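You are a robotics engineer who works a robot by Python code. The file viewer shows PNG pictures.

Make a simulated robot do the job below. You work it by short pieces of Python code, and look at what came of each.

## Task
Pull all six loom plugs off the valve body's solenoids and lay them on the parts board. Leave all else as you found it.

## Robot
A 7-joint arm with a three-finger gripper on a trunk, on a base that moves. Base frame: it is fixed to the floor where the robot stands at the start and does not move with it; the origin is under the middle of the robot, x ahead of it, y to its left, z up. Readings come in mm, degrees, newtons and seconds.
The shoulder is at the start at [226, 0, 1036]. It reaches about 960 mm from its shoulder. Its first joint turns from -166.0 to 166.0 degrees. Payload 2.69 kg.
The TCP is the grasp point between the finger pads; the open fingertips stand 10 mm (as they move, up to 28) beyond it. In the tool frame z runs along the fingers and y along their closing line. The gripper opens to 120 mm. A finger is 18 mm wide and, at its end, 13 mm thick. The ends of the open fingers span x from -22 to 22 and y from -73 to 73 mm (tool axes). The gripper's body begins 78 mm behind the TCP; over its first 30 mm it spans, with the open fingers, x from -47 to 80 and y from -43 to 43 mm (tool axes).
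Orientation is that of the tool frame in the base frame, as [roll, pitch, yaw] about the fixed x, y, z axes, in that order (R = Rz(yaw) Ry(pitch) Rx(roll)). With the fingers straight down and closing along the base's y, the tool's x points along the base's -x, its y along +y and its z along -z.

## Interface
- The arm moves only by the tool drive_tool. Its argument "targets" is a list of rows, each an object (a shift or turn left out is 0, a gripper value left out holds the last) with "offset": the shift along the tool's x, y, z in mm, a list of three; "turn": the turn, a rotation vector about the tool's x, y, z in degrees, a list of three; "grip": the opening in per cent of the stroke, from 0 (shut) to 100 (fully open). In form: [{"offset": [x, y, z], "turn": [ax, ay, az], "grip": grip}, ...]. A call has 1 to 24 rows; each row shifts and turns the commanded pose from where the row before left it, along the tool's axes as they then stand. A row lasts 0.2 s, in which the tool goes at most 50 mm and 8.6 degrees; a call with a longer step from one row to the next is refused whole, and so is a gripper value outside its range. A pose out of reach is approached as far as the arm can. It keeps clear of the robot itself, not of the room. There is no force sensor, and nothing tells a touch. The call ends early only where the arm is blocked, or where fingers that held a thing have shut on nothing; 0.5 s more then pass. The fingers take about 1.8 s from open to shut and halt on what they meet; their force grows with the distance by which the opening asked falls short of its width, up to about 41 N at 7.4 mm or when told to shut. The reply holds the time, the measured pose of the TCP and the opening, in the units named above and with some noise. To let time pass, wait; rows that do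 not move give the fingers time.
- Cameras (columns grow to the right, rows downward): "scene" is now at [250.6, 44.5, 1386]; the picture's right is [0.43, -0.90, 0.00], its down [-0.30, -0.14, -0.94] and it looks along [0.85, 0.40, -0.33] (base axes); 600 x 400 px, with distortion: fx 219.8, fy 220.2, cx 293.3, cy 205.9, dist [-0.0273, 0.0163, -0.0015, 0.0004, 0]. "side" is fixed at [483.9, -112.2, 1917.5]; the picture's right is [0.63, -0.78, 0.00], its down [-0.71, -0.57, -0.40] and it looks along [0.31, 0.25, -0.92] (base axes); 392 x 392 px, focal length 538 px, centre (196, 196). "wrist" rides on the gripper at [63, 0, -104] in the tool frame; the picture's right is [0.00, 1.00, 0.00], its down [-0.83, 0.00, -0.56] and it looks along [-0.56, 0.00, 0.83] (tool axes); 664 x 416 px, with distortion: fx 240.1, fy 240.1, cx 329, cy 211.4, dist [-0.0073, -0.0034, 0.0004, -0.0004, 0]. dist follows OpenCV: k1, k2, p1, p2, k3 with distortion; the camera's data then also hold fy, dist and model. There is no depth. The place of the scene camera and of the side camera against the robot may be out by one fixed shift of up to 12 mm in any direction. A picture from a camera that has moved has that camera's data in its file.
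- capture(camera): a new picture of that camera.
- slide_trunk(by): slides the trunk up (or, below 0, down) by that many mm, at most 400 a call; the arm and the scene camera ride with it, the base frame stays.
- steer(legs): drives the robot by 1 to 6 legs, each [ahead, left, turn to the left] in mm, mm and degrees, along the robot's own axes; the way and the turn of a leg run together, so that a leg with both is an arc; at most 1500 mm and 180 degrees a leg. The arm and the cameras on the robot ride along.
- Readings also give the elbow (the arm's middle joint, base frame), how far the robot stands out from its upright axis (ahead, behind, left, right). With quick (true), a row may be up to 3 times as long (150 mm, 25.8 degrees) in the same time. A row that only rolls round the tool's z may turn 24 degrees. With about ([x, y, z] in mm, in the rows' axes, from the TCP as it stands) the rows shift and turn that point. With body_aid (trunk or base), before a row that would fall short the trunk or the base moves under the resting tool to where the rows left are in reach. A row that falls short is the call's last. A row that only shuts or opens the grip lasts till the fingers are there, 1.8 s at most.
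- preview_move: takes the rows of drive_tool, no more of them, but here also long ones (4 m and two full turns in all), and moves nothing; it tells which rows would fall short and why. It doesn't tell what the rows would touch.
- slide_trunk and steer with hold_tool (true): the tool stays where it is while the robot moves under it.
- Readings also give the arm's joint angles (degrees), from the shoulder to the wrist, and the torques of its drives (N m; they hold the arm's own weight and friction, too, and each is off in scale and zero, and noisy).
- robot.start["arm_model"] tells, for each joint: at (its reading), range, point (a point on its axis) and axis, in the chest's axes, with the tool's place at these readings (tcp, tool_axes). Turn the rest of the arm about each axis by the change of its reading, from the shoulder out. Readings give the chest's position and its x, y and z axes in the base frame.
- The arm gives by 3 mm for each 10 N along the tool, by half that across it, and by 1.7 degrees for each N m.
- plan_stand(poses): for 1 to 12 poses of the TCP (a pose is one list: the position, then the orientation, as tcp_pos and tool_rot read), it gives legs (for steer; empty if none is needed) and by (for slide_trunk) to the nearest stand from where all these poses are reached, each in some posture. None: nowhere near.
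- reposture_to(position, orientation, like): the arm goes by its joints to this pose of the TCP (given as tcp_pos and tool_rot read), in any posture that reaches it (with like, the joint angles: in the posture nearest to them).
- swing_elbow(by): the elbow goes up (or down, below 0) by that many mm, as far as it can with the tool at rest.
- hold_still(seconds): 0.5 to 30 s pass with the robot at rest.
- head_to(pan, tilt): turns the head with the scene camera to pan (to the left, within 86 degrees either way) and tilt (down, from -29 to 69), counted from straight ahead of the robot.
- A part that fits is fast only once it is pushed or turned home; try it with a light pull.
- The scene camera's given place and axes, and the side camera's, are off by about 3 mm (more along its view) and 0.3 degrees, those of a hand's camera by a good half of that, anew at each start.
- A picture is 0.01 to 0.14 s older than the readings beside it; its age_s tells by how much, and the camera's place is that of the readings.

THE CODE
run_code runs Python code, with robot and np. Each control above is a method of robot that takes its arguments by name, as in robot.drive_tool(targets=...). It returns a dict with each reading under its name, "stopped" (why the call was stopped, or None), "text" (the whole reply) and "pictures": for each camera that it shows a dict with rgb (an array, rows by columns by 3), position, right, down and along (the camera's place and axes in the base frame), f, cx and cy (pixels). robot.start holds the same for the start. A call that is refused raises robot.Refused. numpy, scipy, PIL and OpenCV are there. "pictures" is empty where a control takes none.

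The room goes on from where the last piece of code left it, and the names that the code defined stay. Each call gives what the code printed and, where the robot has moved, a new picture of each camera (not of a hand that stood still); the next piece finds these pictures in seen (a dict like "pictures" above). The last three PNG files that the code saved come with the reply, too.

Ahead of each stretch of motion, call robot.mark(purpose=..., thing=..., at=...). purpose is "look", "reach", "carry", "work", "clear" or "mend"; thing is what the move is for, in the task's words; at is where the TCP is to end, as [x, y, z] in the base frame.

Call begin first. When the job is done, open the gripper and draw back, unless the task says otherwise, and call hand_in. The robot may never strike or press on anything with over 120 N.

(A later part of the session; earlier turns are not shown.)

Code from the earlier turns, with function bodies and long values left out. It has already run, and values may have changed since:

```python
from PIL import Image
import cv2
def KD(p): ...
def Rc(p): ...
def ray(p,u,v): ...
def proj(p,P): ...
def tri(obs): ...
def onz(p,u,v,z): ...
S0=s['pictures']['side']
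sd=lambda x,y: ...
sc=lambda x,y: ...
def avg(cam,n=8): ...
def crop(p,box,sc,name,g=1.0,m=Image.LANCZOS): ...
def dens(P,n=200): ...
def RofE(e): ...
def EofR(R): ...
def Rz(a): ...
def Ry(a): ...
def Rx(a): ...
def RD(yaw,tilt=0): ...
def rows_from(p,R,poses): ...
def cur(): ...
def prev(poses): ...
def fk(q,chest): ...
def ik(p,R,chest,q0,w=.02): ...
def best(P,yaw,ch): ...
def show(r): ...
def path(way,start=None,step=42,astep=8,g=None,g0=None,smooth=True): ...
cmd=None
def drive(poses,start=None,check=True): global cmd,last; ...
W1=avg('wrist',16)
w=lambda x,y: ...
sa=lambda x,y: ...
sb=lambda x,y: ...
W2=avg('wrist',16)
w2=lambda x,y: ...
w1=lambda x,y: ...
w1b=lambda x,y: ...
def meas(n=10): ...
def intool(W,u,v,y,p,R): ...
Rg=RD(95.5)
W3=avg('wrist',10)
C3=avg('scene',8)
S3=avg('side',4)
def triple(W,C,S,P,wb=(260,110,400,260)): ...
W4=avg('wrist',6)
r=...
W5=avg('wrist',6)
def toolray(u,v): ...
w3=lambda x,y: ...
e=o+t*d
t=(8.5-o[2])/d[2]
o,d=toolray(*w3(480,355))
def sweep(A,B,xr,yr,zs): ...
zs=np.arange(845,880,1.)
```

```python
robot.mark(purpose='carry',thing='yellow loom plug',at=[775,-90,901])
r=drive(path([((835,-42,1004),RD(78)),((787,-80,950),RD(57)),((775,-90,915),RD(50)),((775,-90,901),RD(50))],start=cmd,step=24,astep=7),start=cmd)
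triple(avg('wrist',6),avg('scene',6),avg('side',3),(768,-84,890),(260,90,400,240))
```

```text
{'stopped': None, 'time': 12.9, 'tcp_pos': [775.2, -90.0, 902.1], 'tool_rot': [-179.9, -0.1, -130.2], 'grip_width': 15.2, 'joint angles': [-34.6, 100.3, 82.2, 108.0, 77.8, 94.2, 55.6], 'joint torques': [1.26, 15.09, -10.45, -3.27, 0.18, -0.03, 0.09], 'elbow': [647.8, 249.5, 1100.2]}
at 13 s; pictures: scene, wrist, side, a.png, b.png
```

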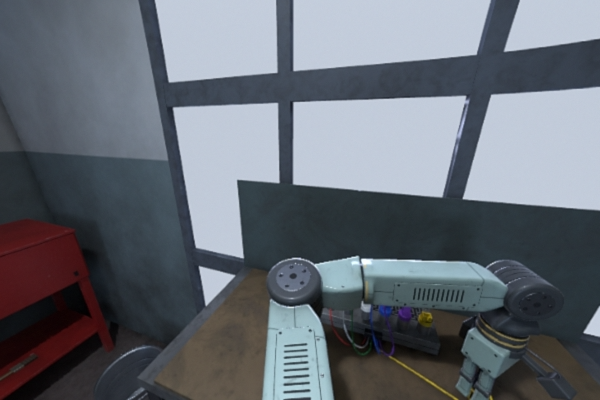

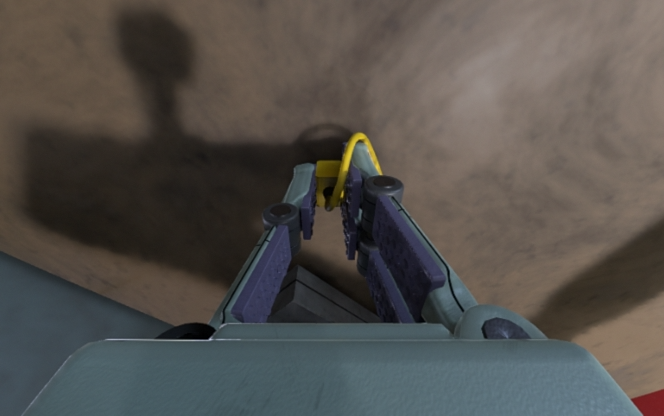

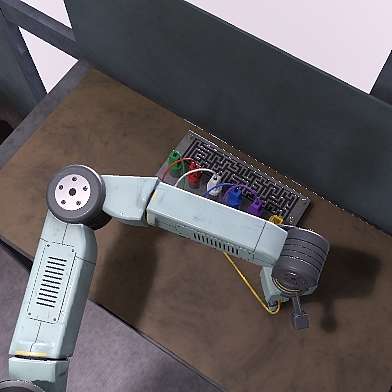

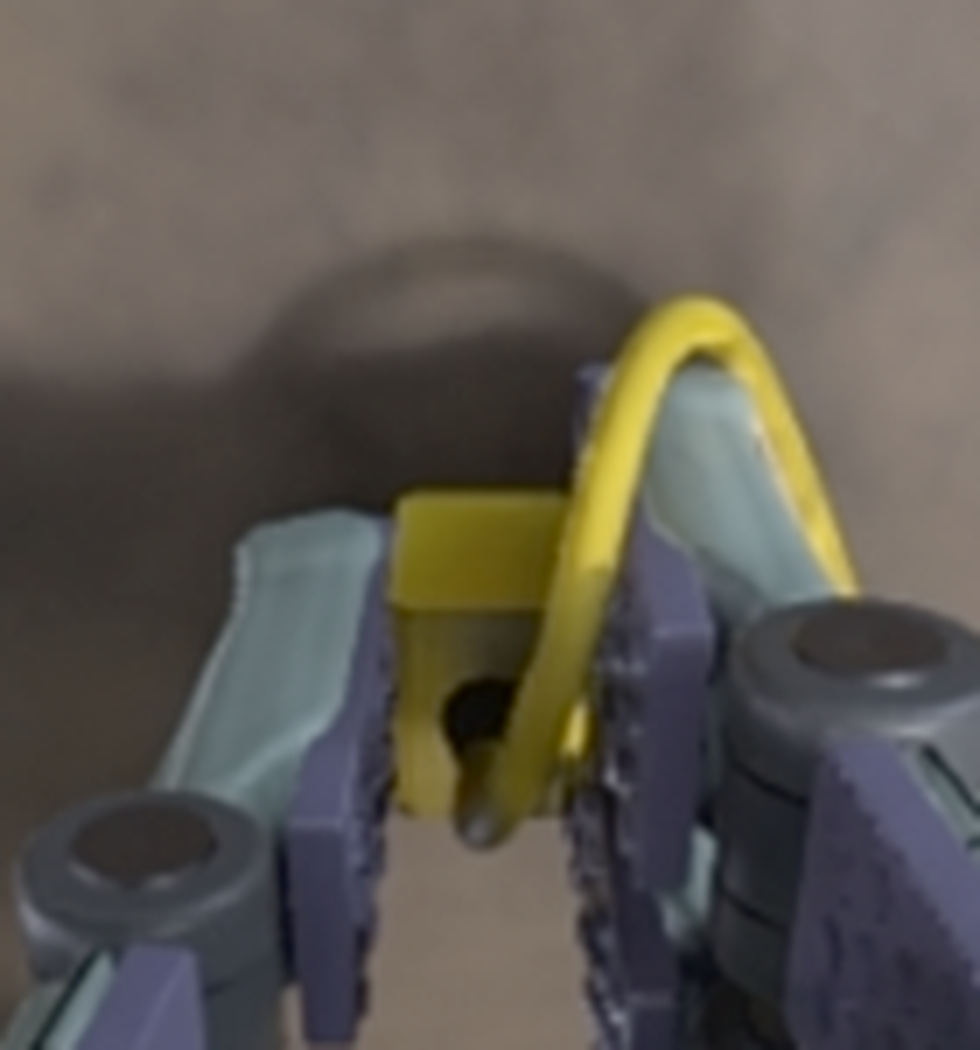

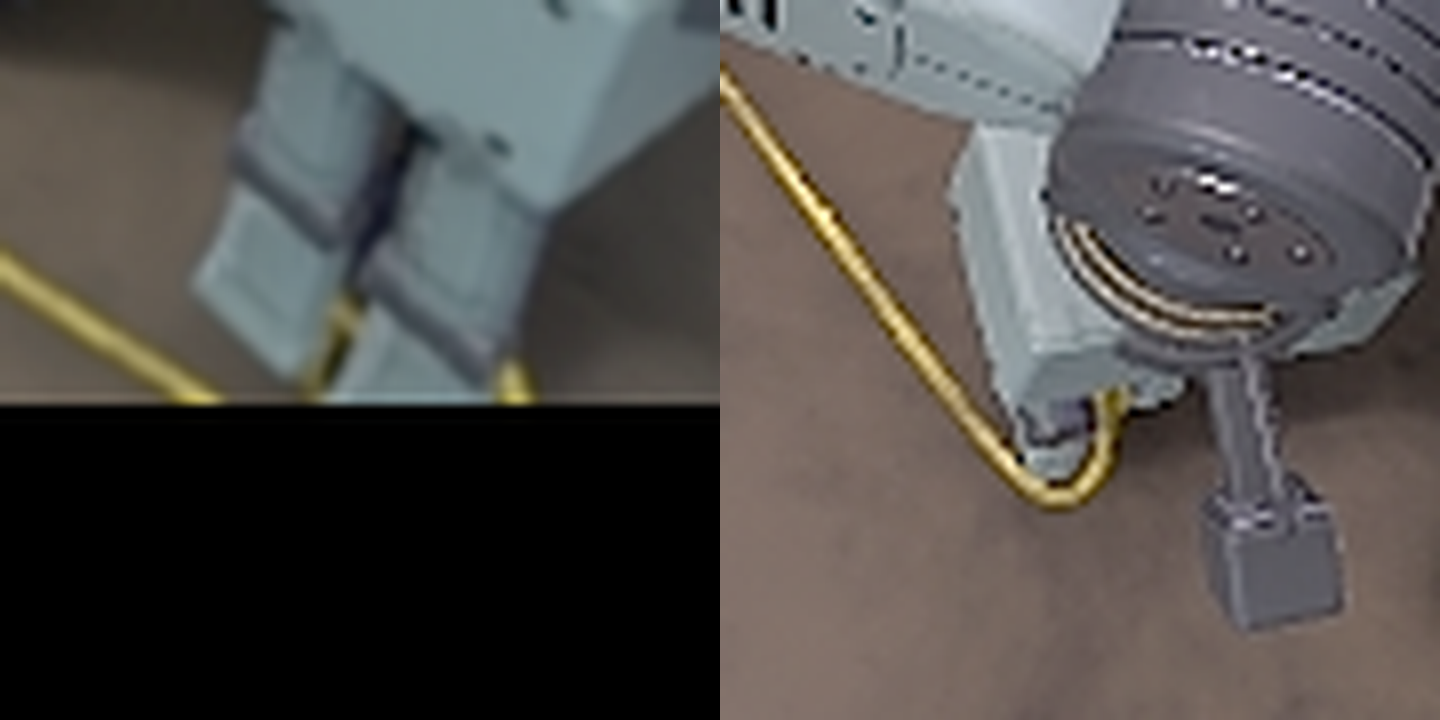

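```python
robot.mark(purpose='carry',thing='yellow loom plug',at=[776,-84,898])
r=drive([((776,-84,898),RD(50),None)],start=cmd)
robot.mark(purpose='clear',thing='yellow loom plug',at=[780,-78,965])
r=drive([(np.array(cmd[0],float),cmd[1],30)],start=(np.array(cmd[0],float),cmd[1]))
triple(avg('wrist',6),avg('scene',6),avg('side',3),(768,-84,890),(250,90,420,240))
```

```text
{'stopped': None, 'time': 13.4, 'tcp_pos': [774.4, -87.4, 901.8], 'tool_rot': [-179.5, -0.5, -130.2], 'grip_width': 15.2, 'joint angles': [-35.6, 100.0, 82.0, 108.5, 77.8, 93.7, 56.2], 'joint torques': [-1.16, 14.24, -6.75, -3.39, 0.65, 1.59, 0.11], 'elbow': [644.0, 251.9, 1101.4]}
{'stopped': None, 'time': 14.2, 'tcp_pos': [775.9, -83.9, 897.6], 'tool_rot': [179.8, 0.4, -130.3], 'grip_width': 36.0, 'joint angles': [-35.3, 100.1, 82.6, 108.4, 78.2, 94.1, 56.1], 'joint torques': [1.68, 16.95, -11.41, -4.21, 0.16, 0.28, 0.05], 'elbow': [643.8, 249.9, 1103.9]}
at 14 s; pictures: scene, wrist, side, a.png, b.png
```

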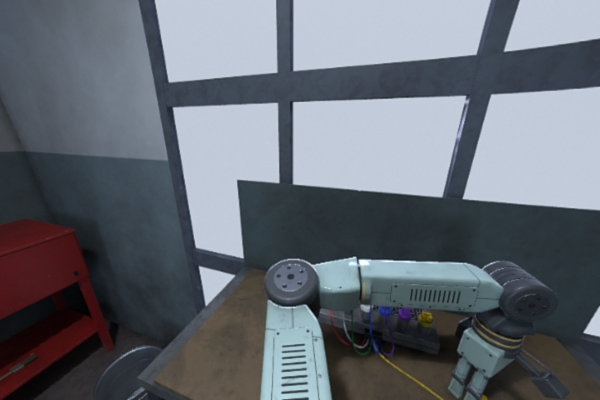

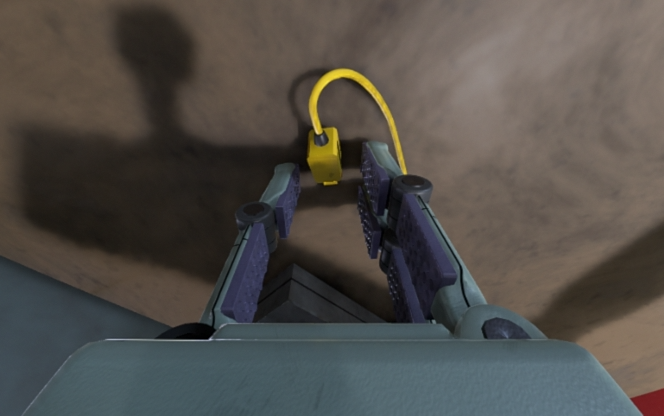

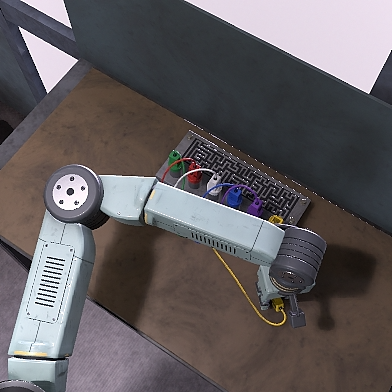

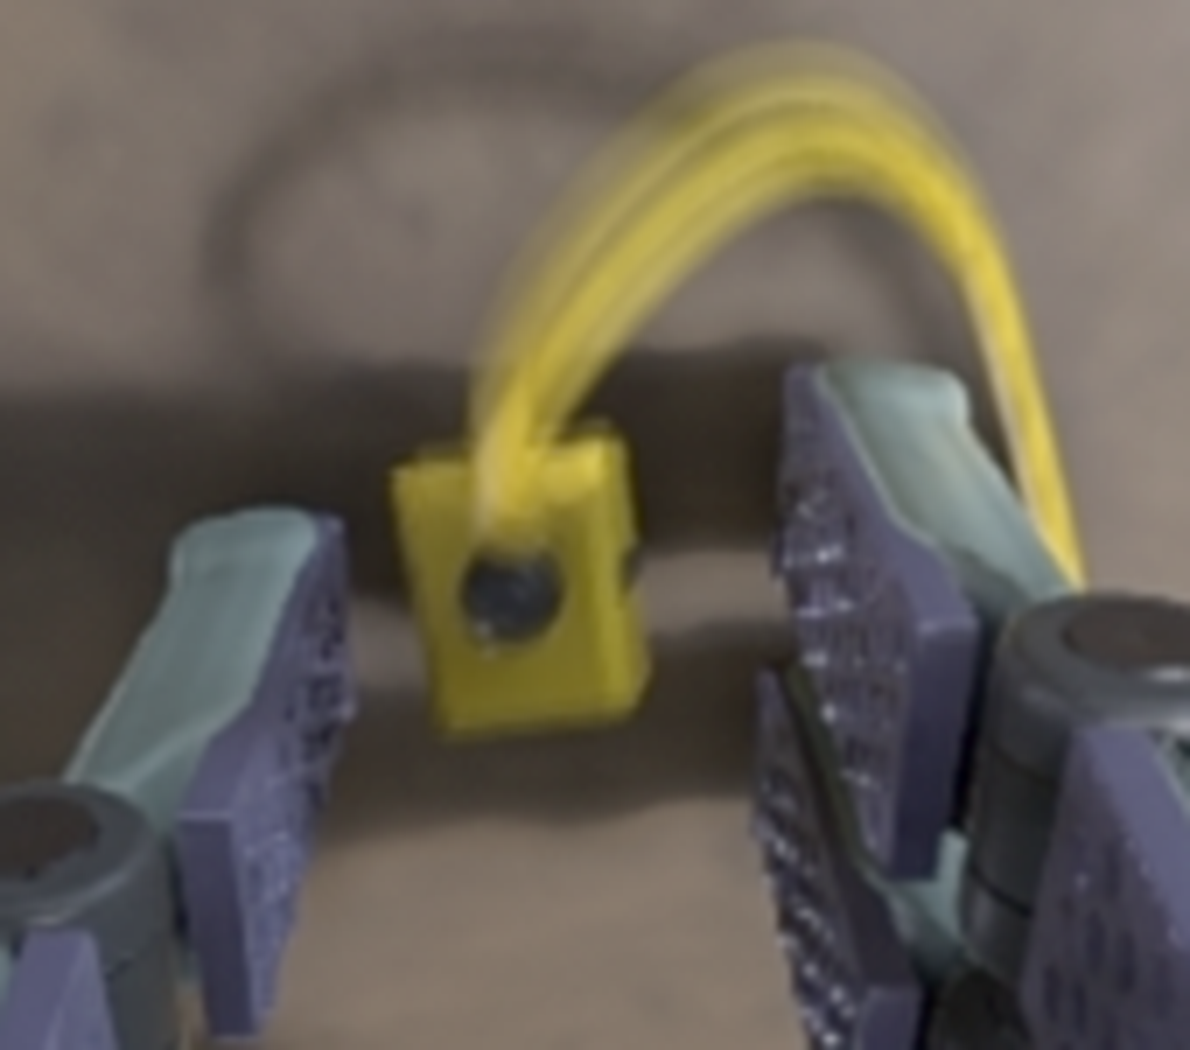

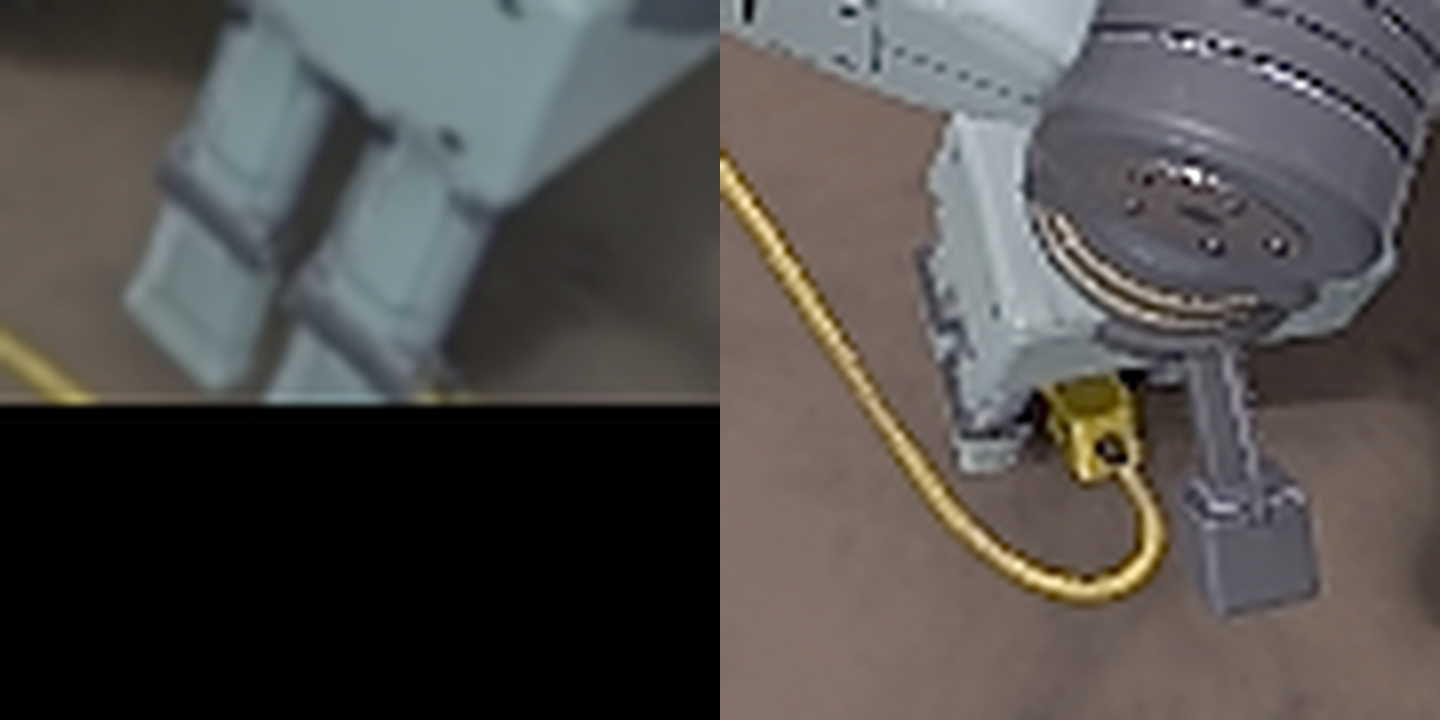

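```python
PL={'purple':(873.2,41.2),'blue':(868.8,87.3),'white':(864.3,133.3),'red':(859.9,179.4),'green':(855.5,225.5)}
robot.mark(purpose='reach',thing='purple loom plug',at=[*PL['purple'],982])
r=drive(path([((779,-80,950),RD(53)),((820,-25,1030),RD(76)),((*PL['purple'],1048),Rg)],start=cmd,step=32,astep=7,g=32),start=cmd)
W6=avg('wrist',8);triple(W6,avg('scene',6),avg('side',3),(850,70,980),(260,100,420,260))
```

```text
{'stopped': None, 'time': 16.7, 'tcp_pos': [872.5, 41.4, 1047.8], 'tool_rot': [179.8, 0.2, -84.7], 'grip_width': 39.2, 'joint angles': [-40.6, 112.3, 77.4, 81.0, 69.3, 105.2, 39.2], 'joint torques': [1.48, 19.46, -11.24, -4.96, 0.26, 0.16, 0.11], 'elbow': [609.3, 262.6, 1178.6]}
at 17 s; pictures: scene, wrist, side, a.png, b.png
```

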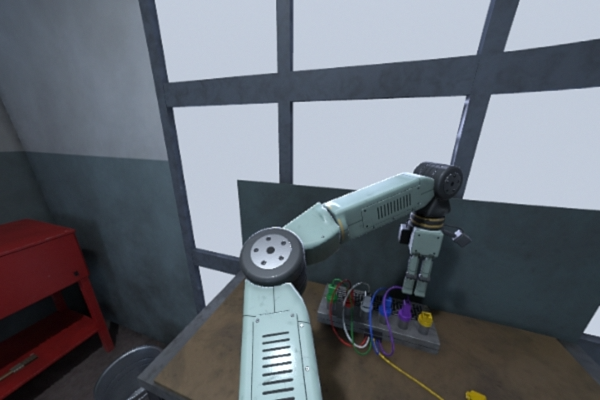

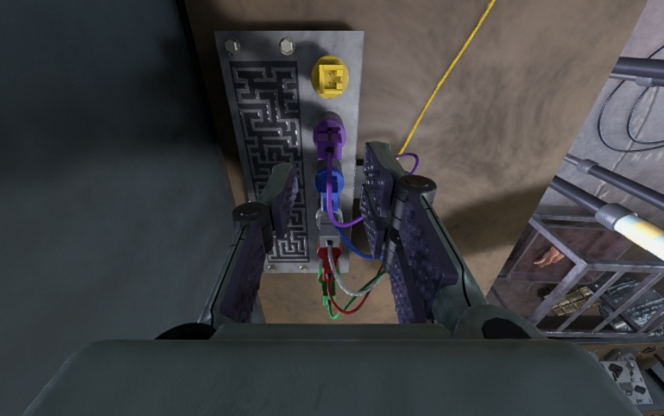

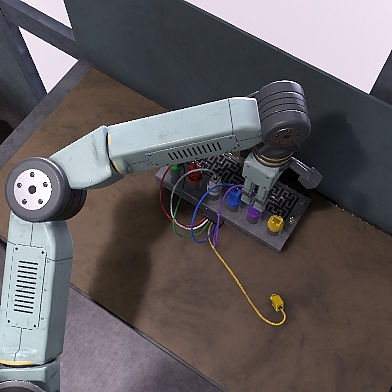

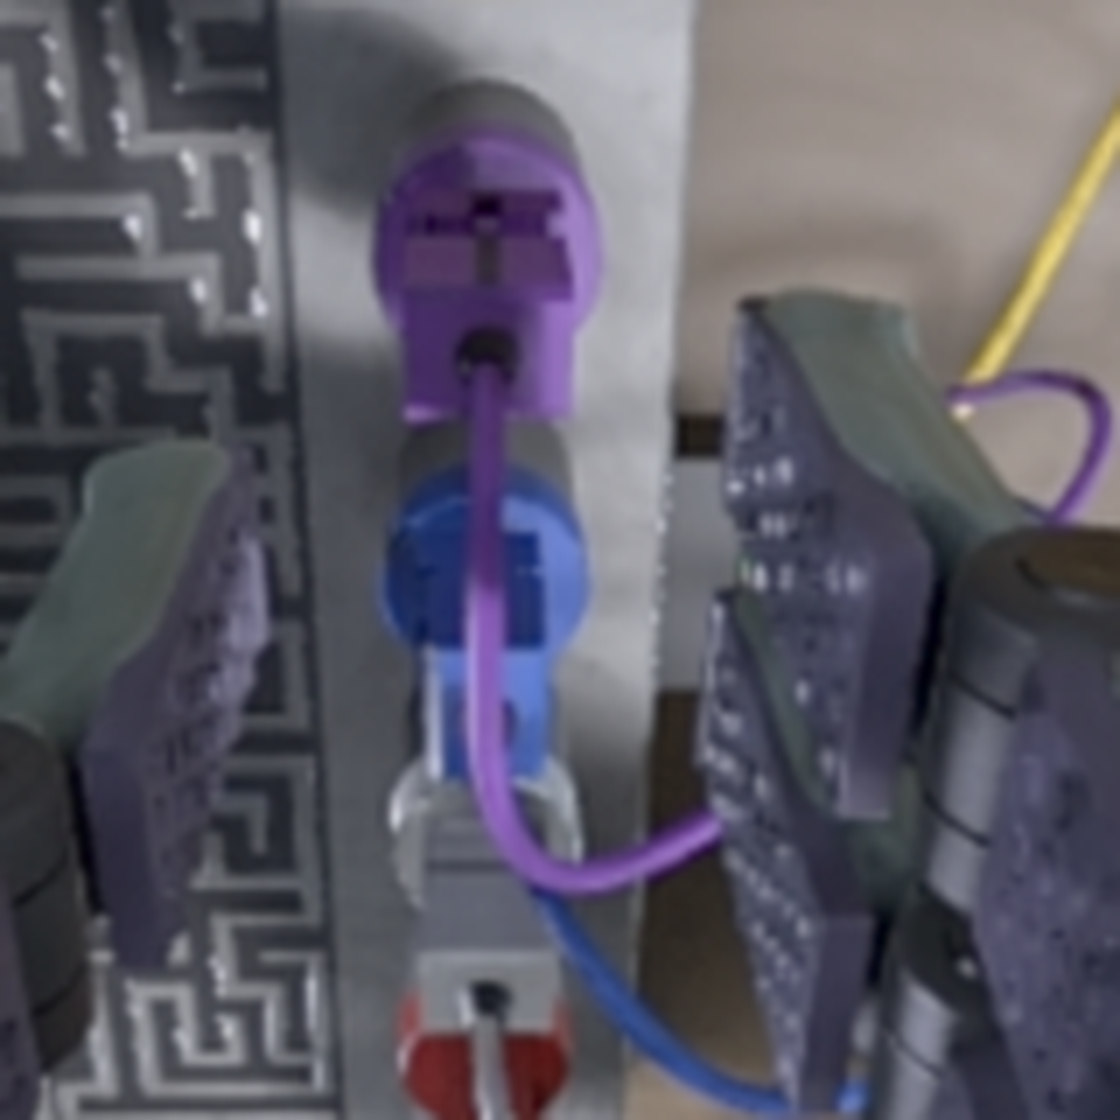

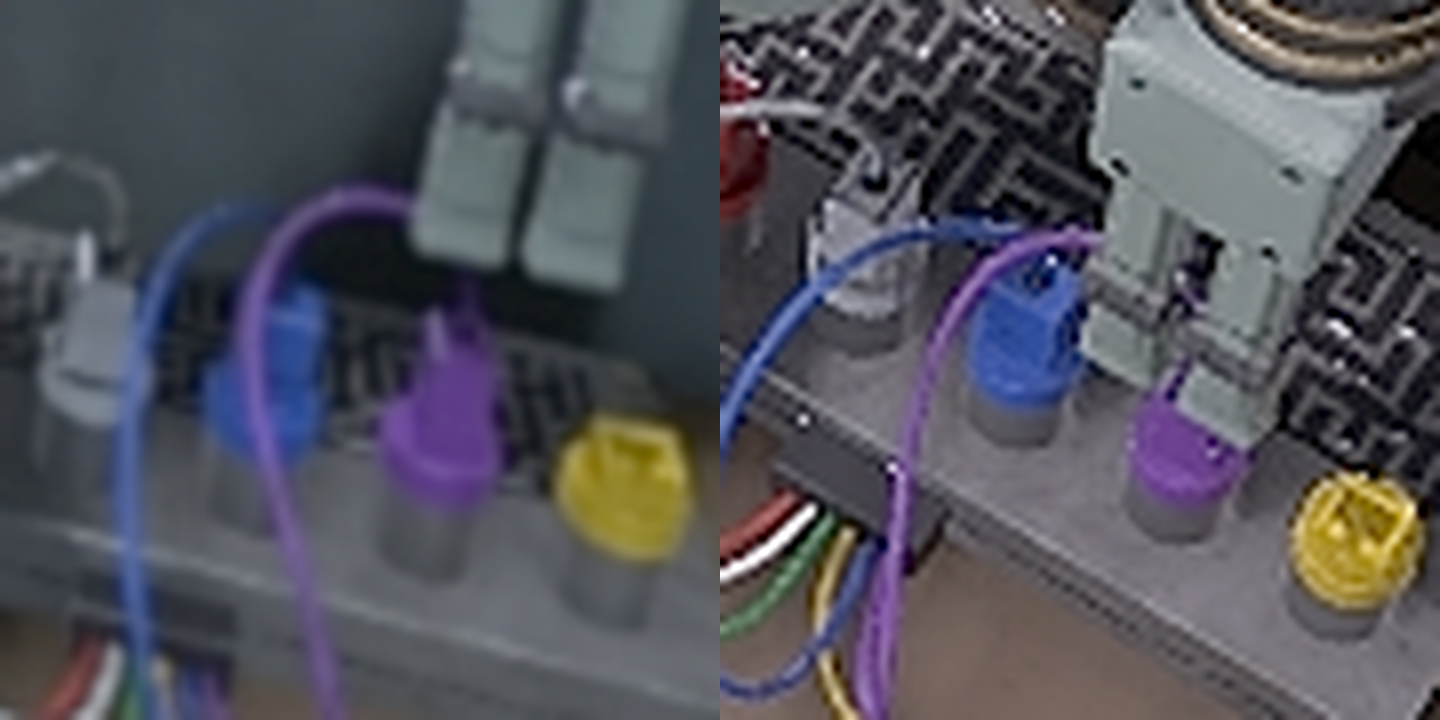

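```python
def ctr(W,pts,o=(260,100),k=7): return np.mean([onz(W,o[0]+x/k-.5,o[1]+y/k-.5,973.5) for x,y in pts],0)
c=ctr(W6,[(403,298),(572,298),(403,420),(572,420)]);print(c,ctr(W6,[(425,648),(548,648),(425,778),(550,778)]),ctr(W6,[(415,950),(560,950),(415,1035),(560,1035)]))
if np.linalg.norm(c[:2]-PL['purple'])<2:
    r=drive(path([((*PL['purple'],982),Rg)],start=cmd,step=18,g=28),start=cmd)
    W7=avg('wrist',8);triple(W7,avg('scene',6),avg('side',3),(850,70,980))
```

```text
[871.9  42.6 973.5] [867.5  88.1 973.5] [863.1 133.8 973.5]
{'stopped': None, 'time': 18.1, 'tcp_pos': [874.3, 41.8, 984.1], 'tool_rot': [179.8, 0.3, -84.7], 'grip_width': 33.8, 'joint angles': [-42.3, 107.5, 80.9, 87.0, 72.9, 99.8, 37.2], 'joint torques': [1.09, 18.59, -11.34, -4.47, 0.19, 0.1, 0.08], 'elbow': [610.7, 278.9, 1150.9]}
at 18 s; pictures: scene, wrist, side, a.png, b.png
```

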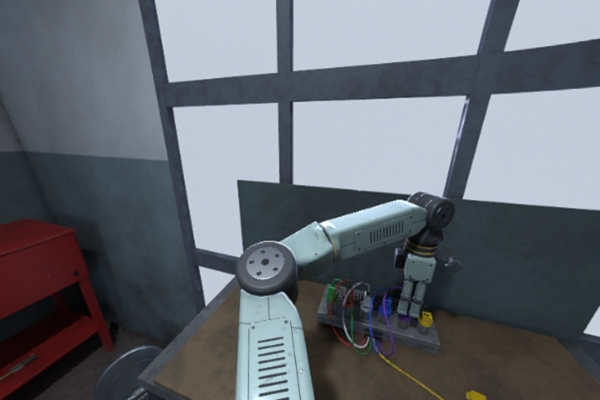

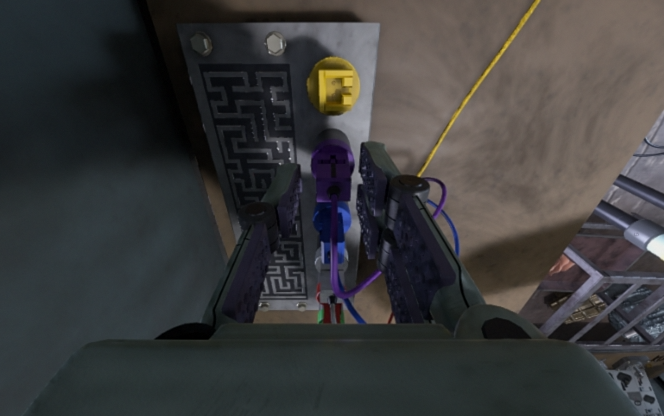

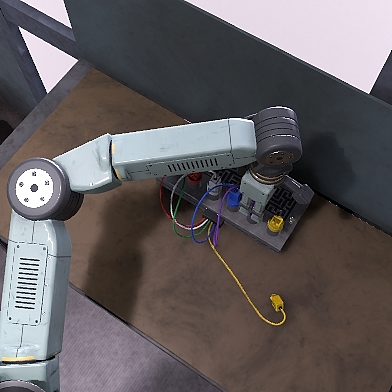

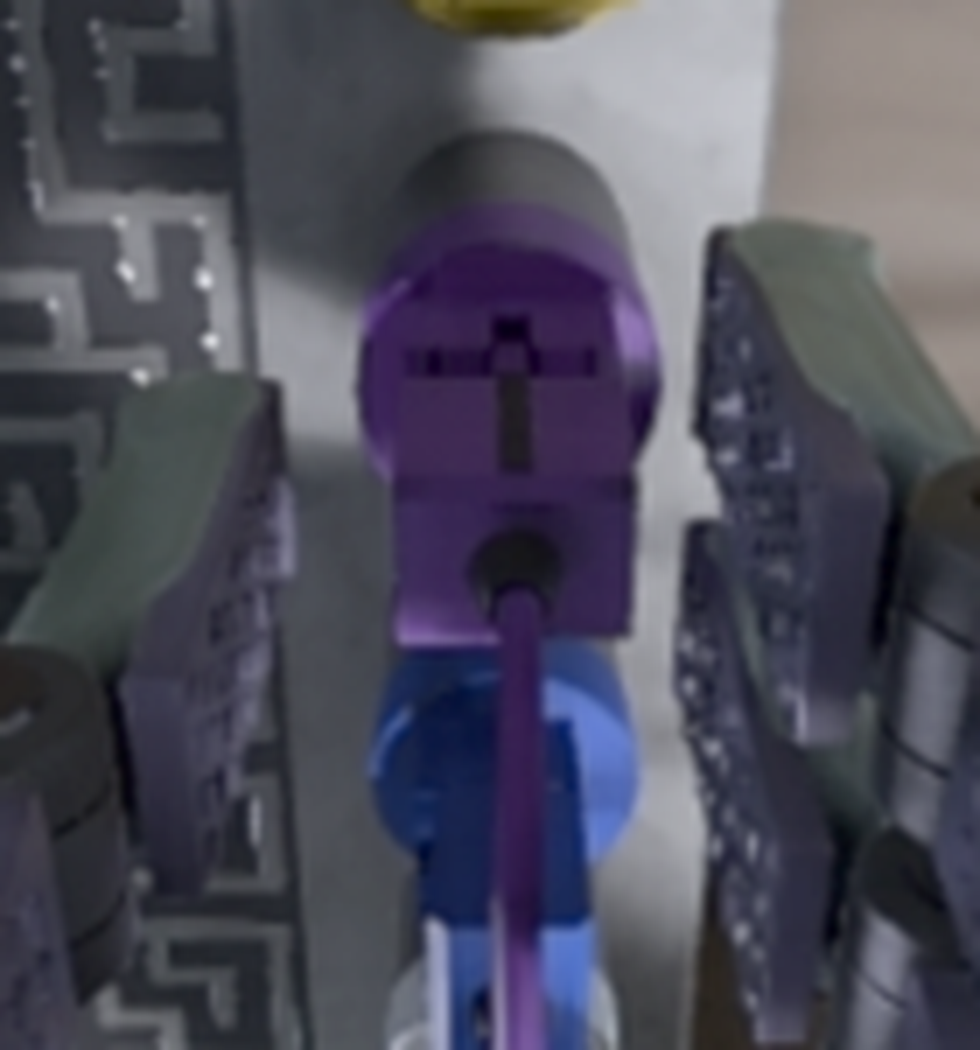

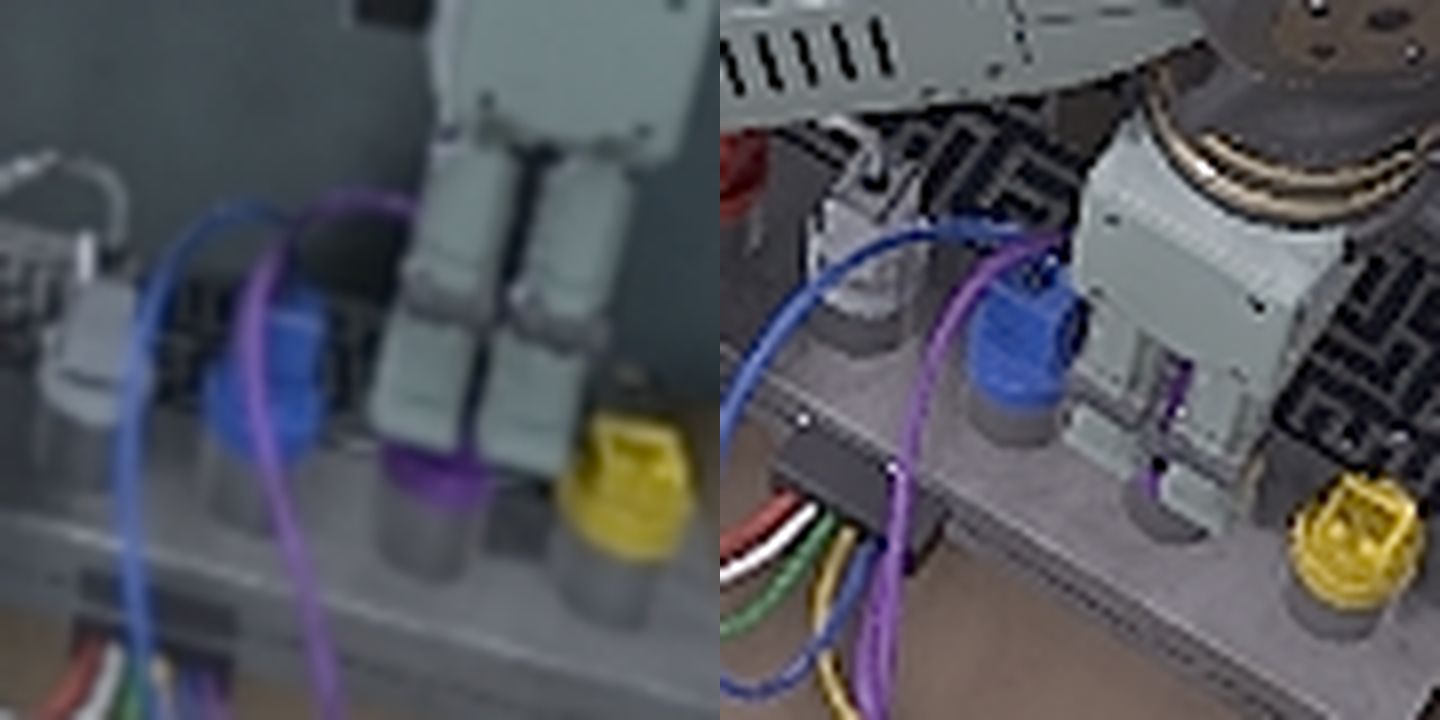

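```python
SH=np.array([8.5,-5.5,-14])
def sidept(u,v,z=865): return onz(S0,u,v,z+14)+SH
print([sidept(*q) for q in[(214,245),(240,285),(272,324),(277,301)]])
def C(): return np.array(cmd[0],float),cmd[1]
def grab(name,dx=0,dy=0,lo=11,hi=21,up=26):
    p,R=C();p=p+R@np.array([dx,dy,0.])
    r=drive(([(p,R,0)] if (dx or dy) else [])+[(p,R,0)],start=C())
    crop(avg('wrist',4),(260,110,400,260),5,'c.png',.7)
    if lo<r['grip_width']<hi:
        q=p+[0,0,up];robot.mark(purpose='work',thing=name+' loom plug',at=q.tolist())
        r=drive(path([(q,R)],start=C(),step=8),start=C())
    triple(avg('wrist',4),avg('scene',4),avg('side',2),p-SH)
grab('purple',0,1.7)
```

```text
[array([786.3,  71.3, 865. ]), array([753.2, -19.3, 865. ]), array([ 730.7, -112.3,  865. ]), array([772.8, -94.2, 865. ])]
{'stopped': None, 'time': 18.6, 'tcp_pos': [872.7, 41.2, 983.5], 'tool_rot': [179.9, 0.3, -84.7], 'grip_width': 19.4, 'joint angles': [-42.6, 107.5, 80.8, 87.6, 72.8, 99.7, 36.9], 'joint torques': [1.61, 18.97, -11.16, -4.68, 0.09, 0.25, 0.06], 'elbow': [614.1, 282.1, 1150.2]}
{'stopped': None, 'time': 19.9, 'tcp_pos': [873.2, 41.8, 1009.6], 'tool_rot': [179.9, 0.3, -84.7], 'grip_width': 19.4, 'joint angles': [-41.8, 109.5, 79.3, 85.1, 71.2, 101.9, 37.6], 'joint torques': [1.2, 18.48, -10.87, -4.4, 0.24, 0.08, 0.08], 'elbow': [608.5, 272.8, 1160.5]}
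at 20 s; pictures: scene, wrist, side, c.png, a.png, b.png
```

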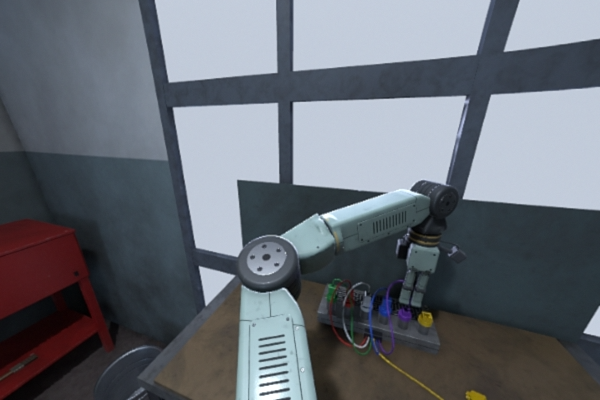

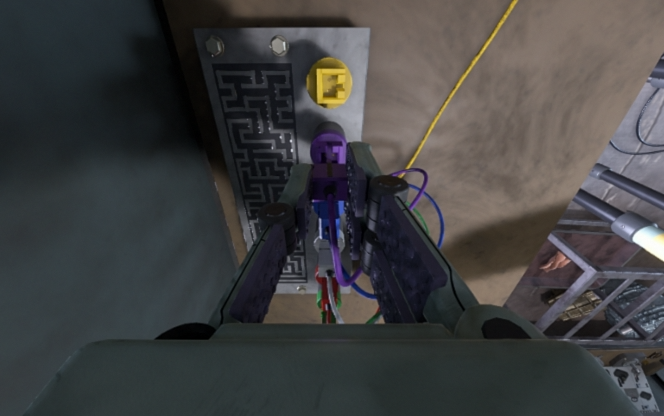

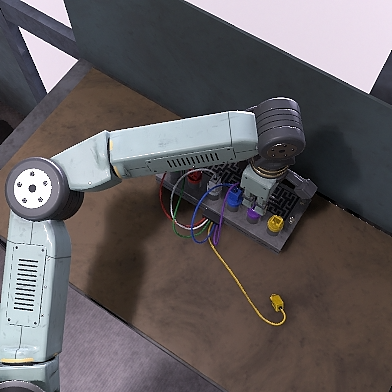

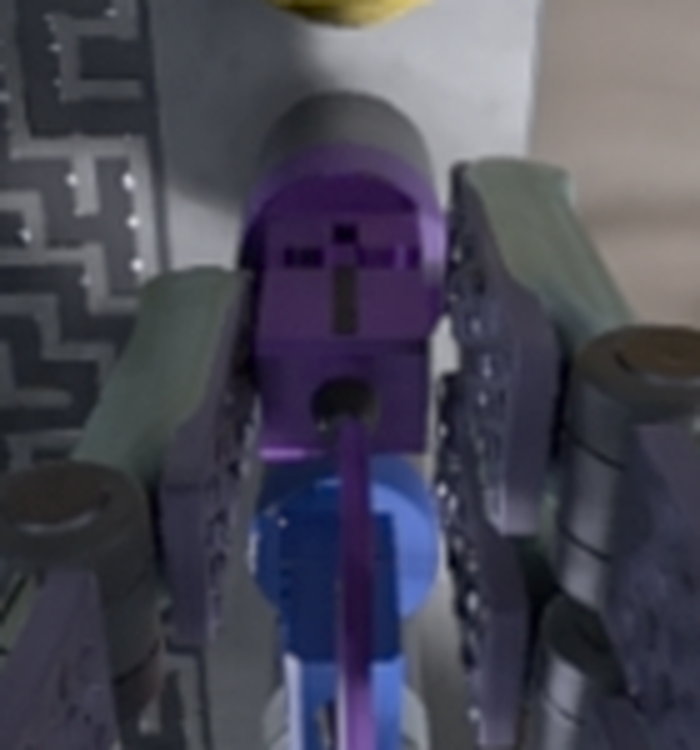

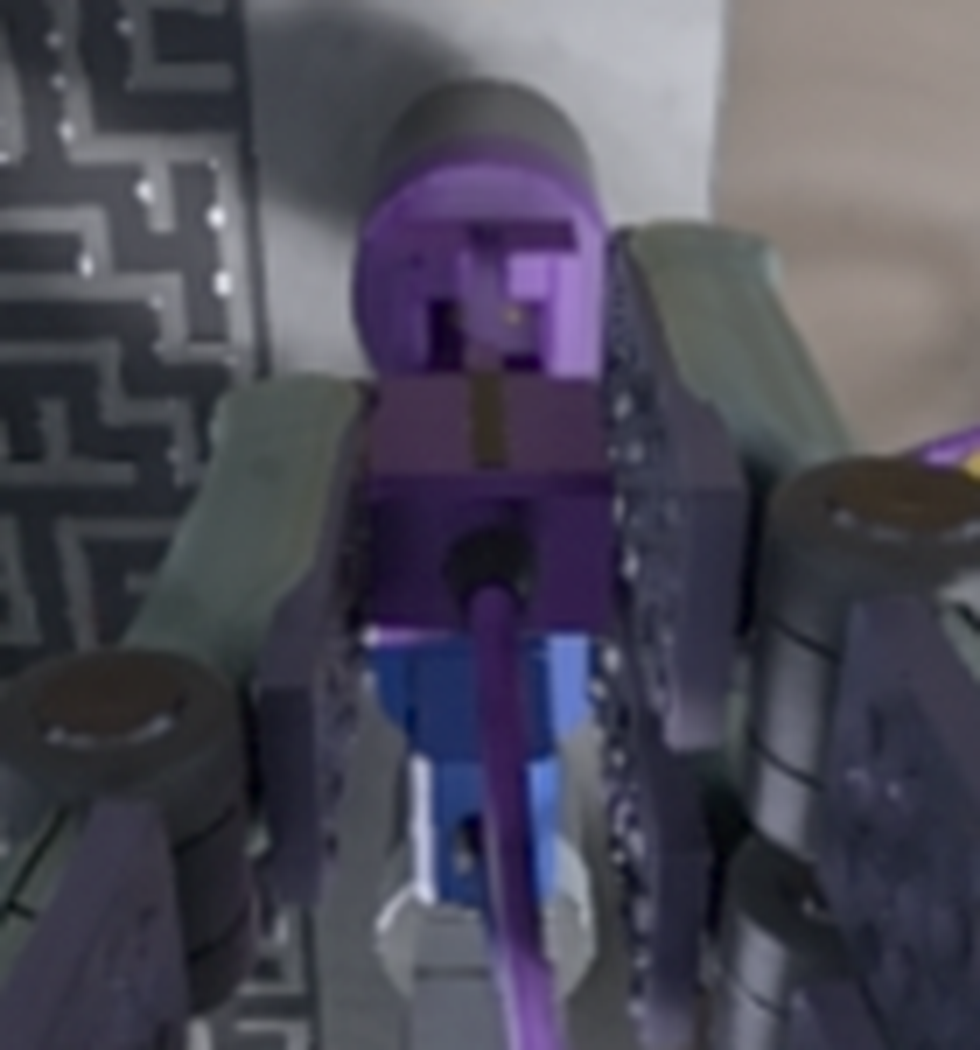

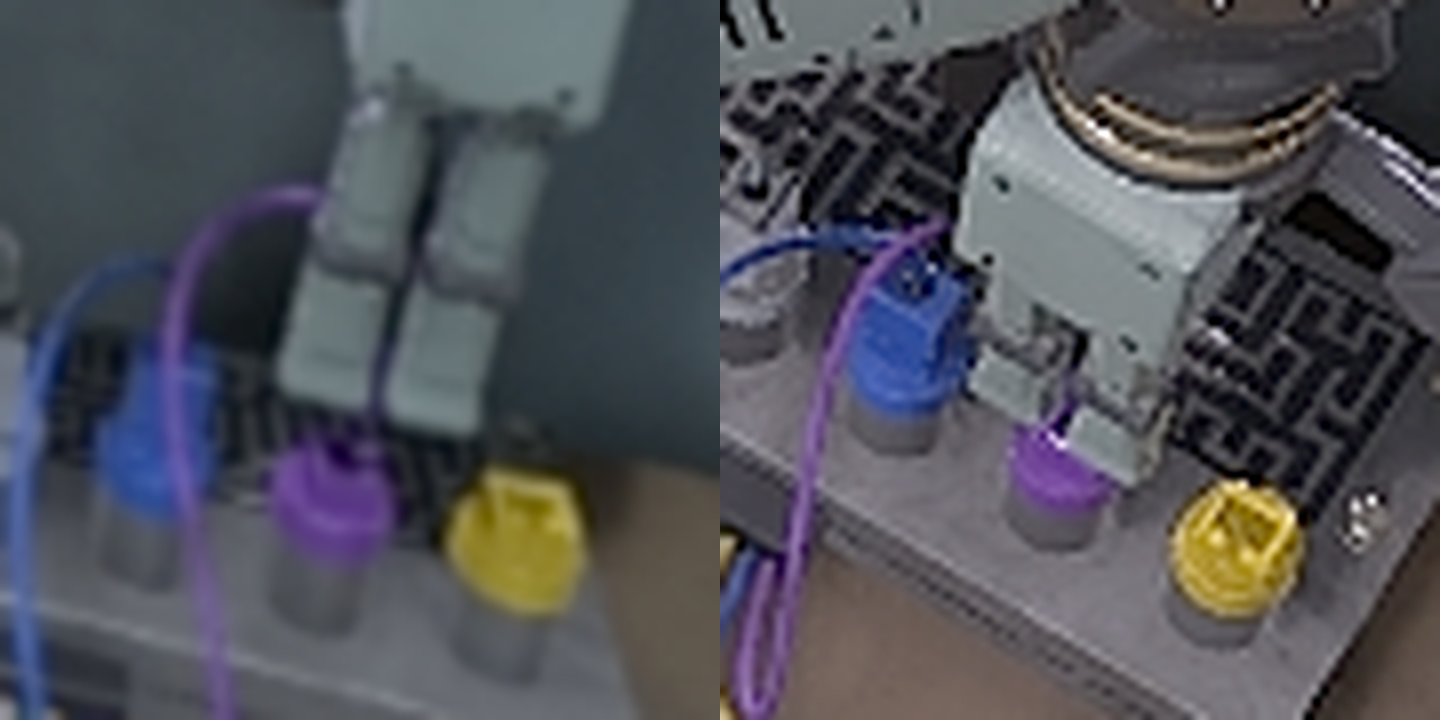

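```python
robot.mark(purpose='carry',thing='purple loom plug',at=[672,-32,901.5])
r=drive(path([((810,18,1006),RD(80)),((705,-20,960),RD(55)),((672,-32,915),RD(48)),((672,-32,901.5),RD(48))],start=C(),step=28,astep=7),start=C())
crop(avg('wrist',4),(200,80,460,340),4,'a.png',.7)
```

```text
{'stopped': None, 'time': 22.1, 'tcp_pos': [673.2, -30.8, 904.2], 'tool_rot': [179.9, 0.2, -132.0], 'grip_width': 19.4, 'joint angles': [-49.2, 99.7, 76.4, 130.0, 73.9, 94.1, 49.4], 'joint torques': [2.32, 12.74, -9.18, -4.36, 0.36, -0.03, -0.04], 'elbow': [595.5, 319.9, 1106.9]}
at 22 s; pictures: scene, wrist, side, a.png
```

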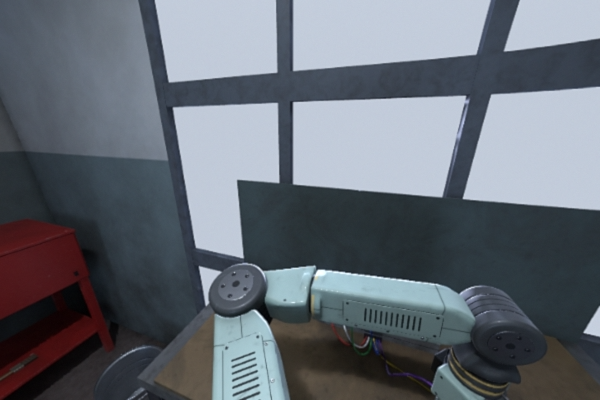

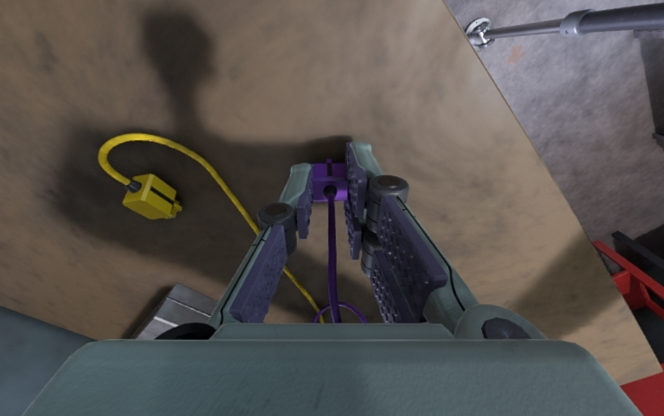

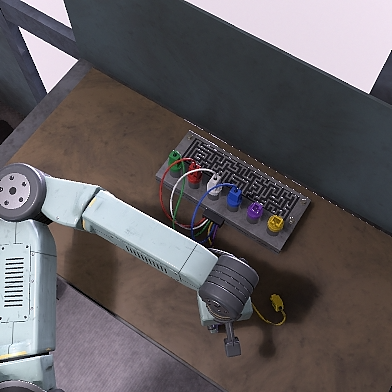

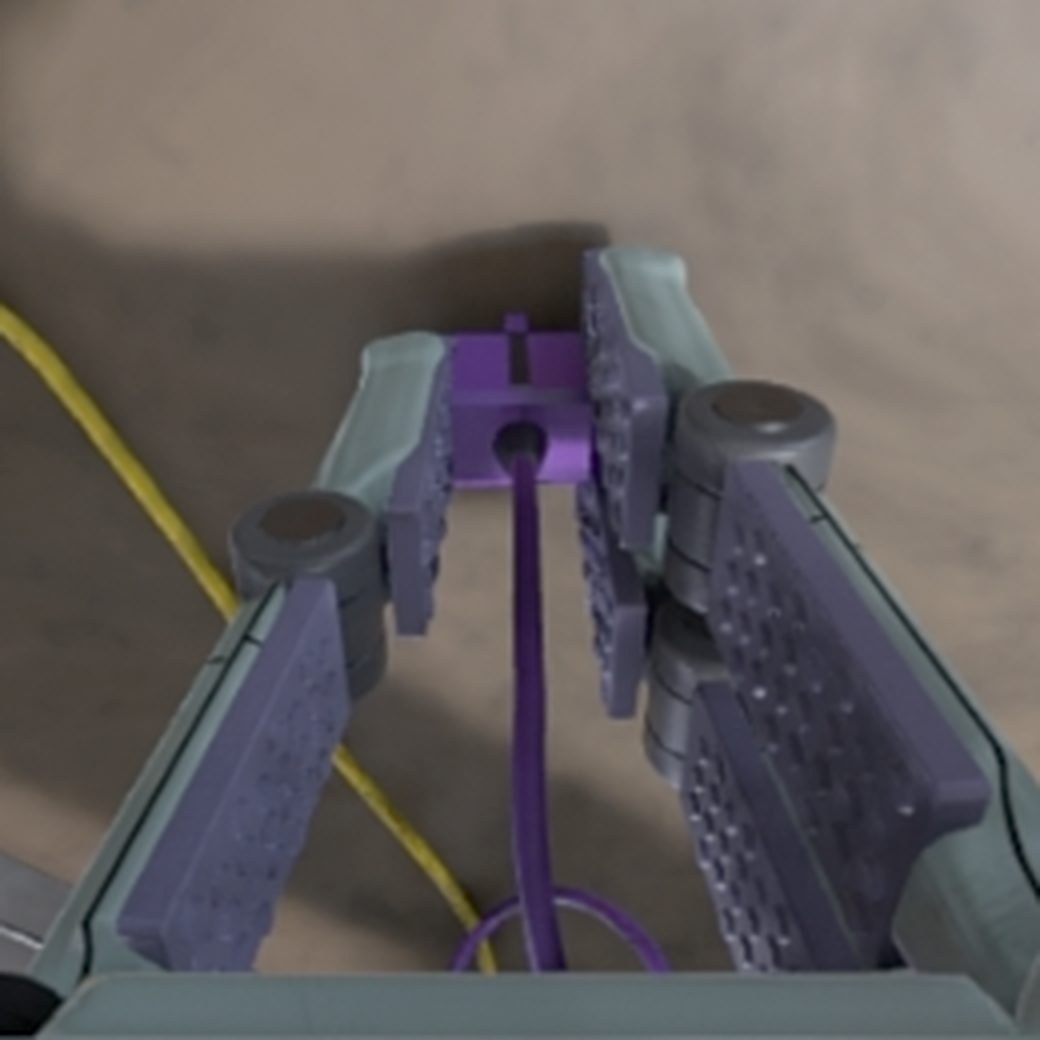

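```python
PL={'blue':(867.3,87.3),'white':(862.8,133.2),'red':(858.4,179.2),'green':(854.0,225.2)}
V=np.array([-.096,.995,0])
def at(n,z,v=0): return np.array([*PL[n],z])+v*V
robot.mark(purpose='clear',thing='purple loom plug',at=[672,-32,901.5])
r=drive([(*C(),30)],start=C())
robot.mark(purpose='reach',thing='blue loom plug',at=at('blue',982).tolist())
r=drive(path([((676,-30,965),RD(50)),((770,20,1042),RD(73)),(at('blue',1048,-10),Rg)],start=C(),step=34,astep=7),start=C())
W8=avg('wrist',8);triple(W8,avg('scene',6),avg('side',3),(850,110,980),(260,100,420,260))
```

```text
{'stopped': None, 'time': 22.9, 'tcp_pos': [672.4, -31.1, 900.6], 'tool_rot': [179.9, 0.2, -132.0], 'grip_width': 35.9, 'joint angles': [-49.2, 99.7, 76.6, 130.2, 74.0, 94.0, 49.4], 'joint torques': [1.25, 13.31, -10.27, -4.35, 0.18, 0.19, 0.05], 'elbow': [595.5, 319.9, 1106.9]}
{'stopped': None, 'time': 25.5, 'tcp_pos': [869.1, 77.2, 1049.8], 'tool_rot': [-179.9, 0.4, -84.6], 'grip_width': 35.9, 'joint angles': [-45.0, 112.0, 76.4, 82.3, 69.5, 105.7, 42.0], 'joint torques': [1.17, 18.95, -10.5, -4.83, 0.29, 0.18, 0.03], 'elbow': [593.4, 285.4, 1174.9]}
at 26 s; pictures: scene, wrist, side, a.png, b.png
```

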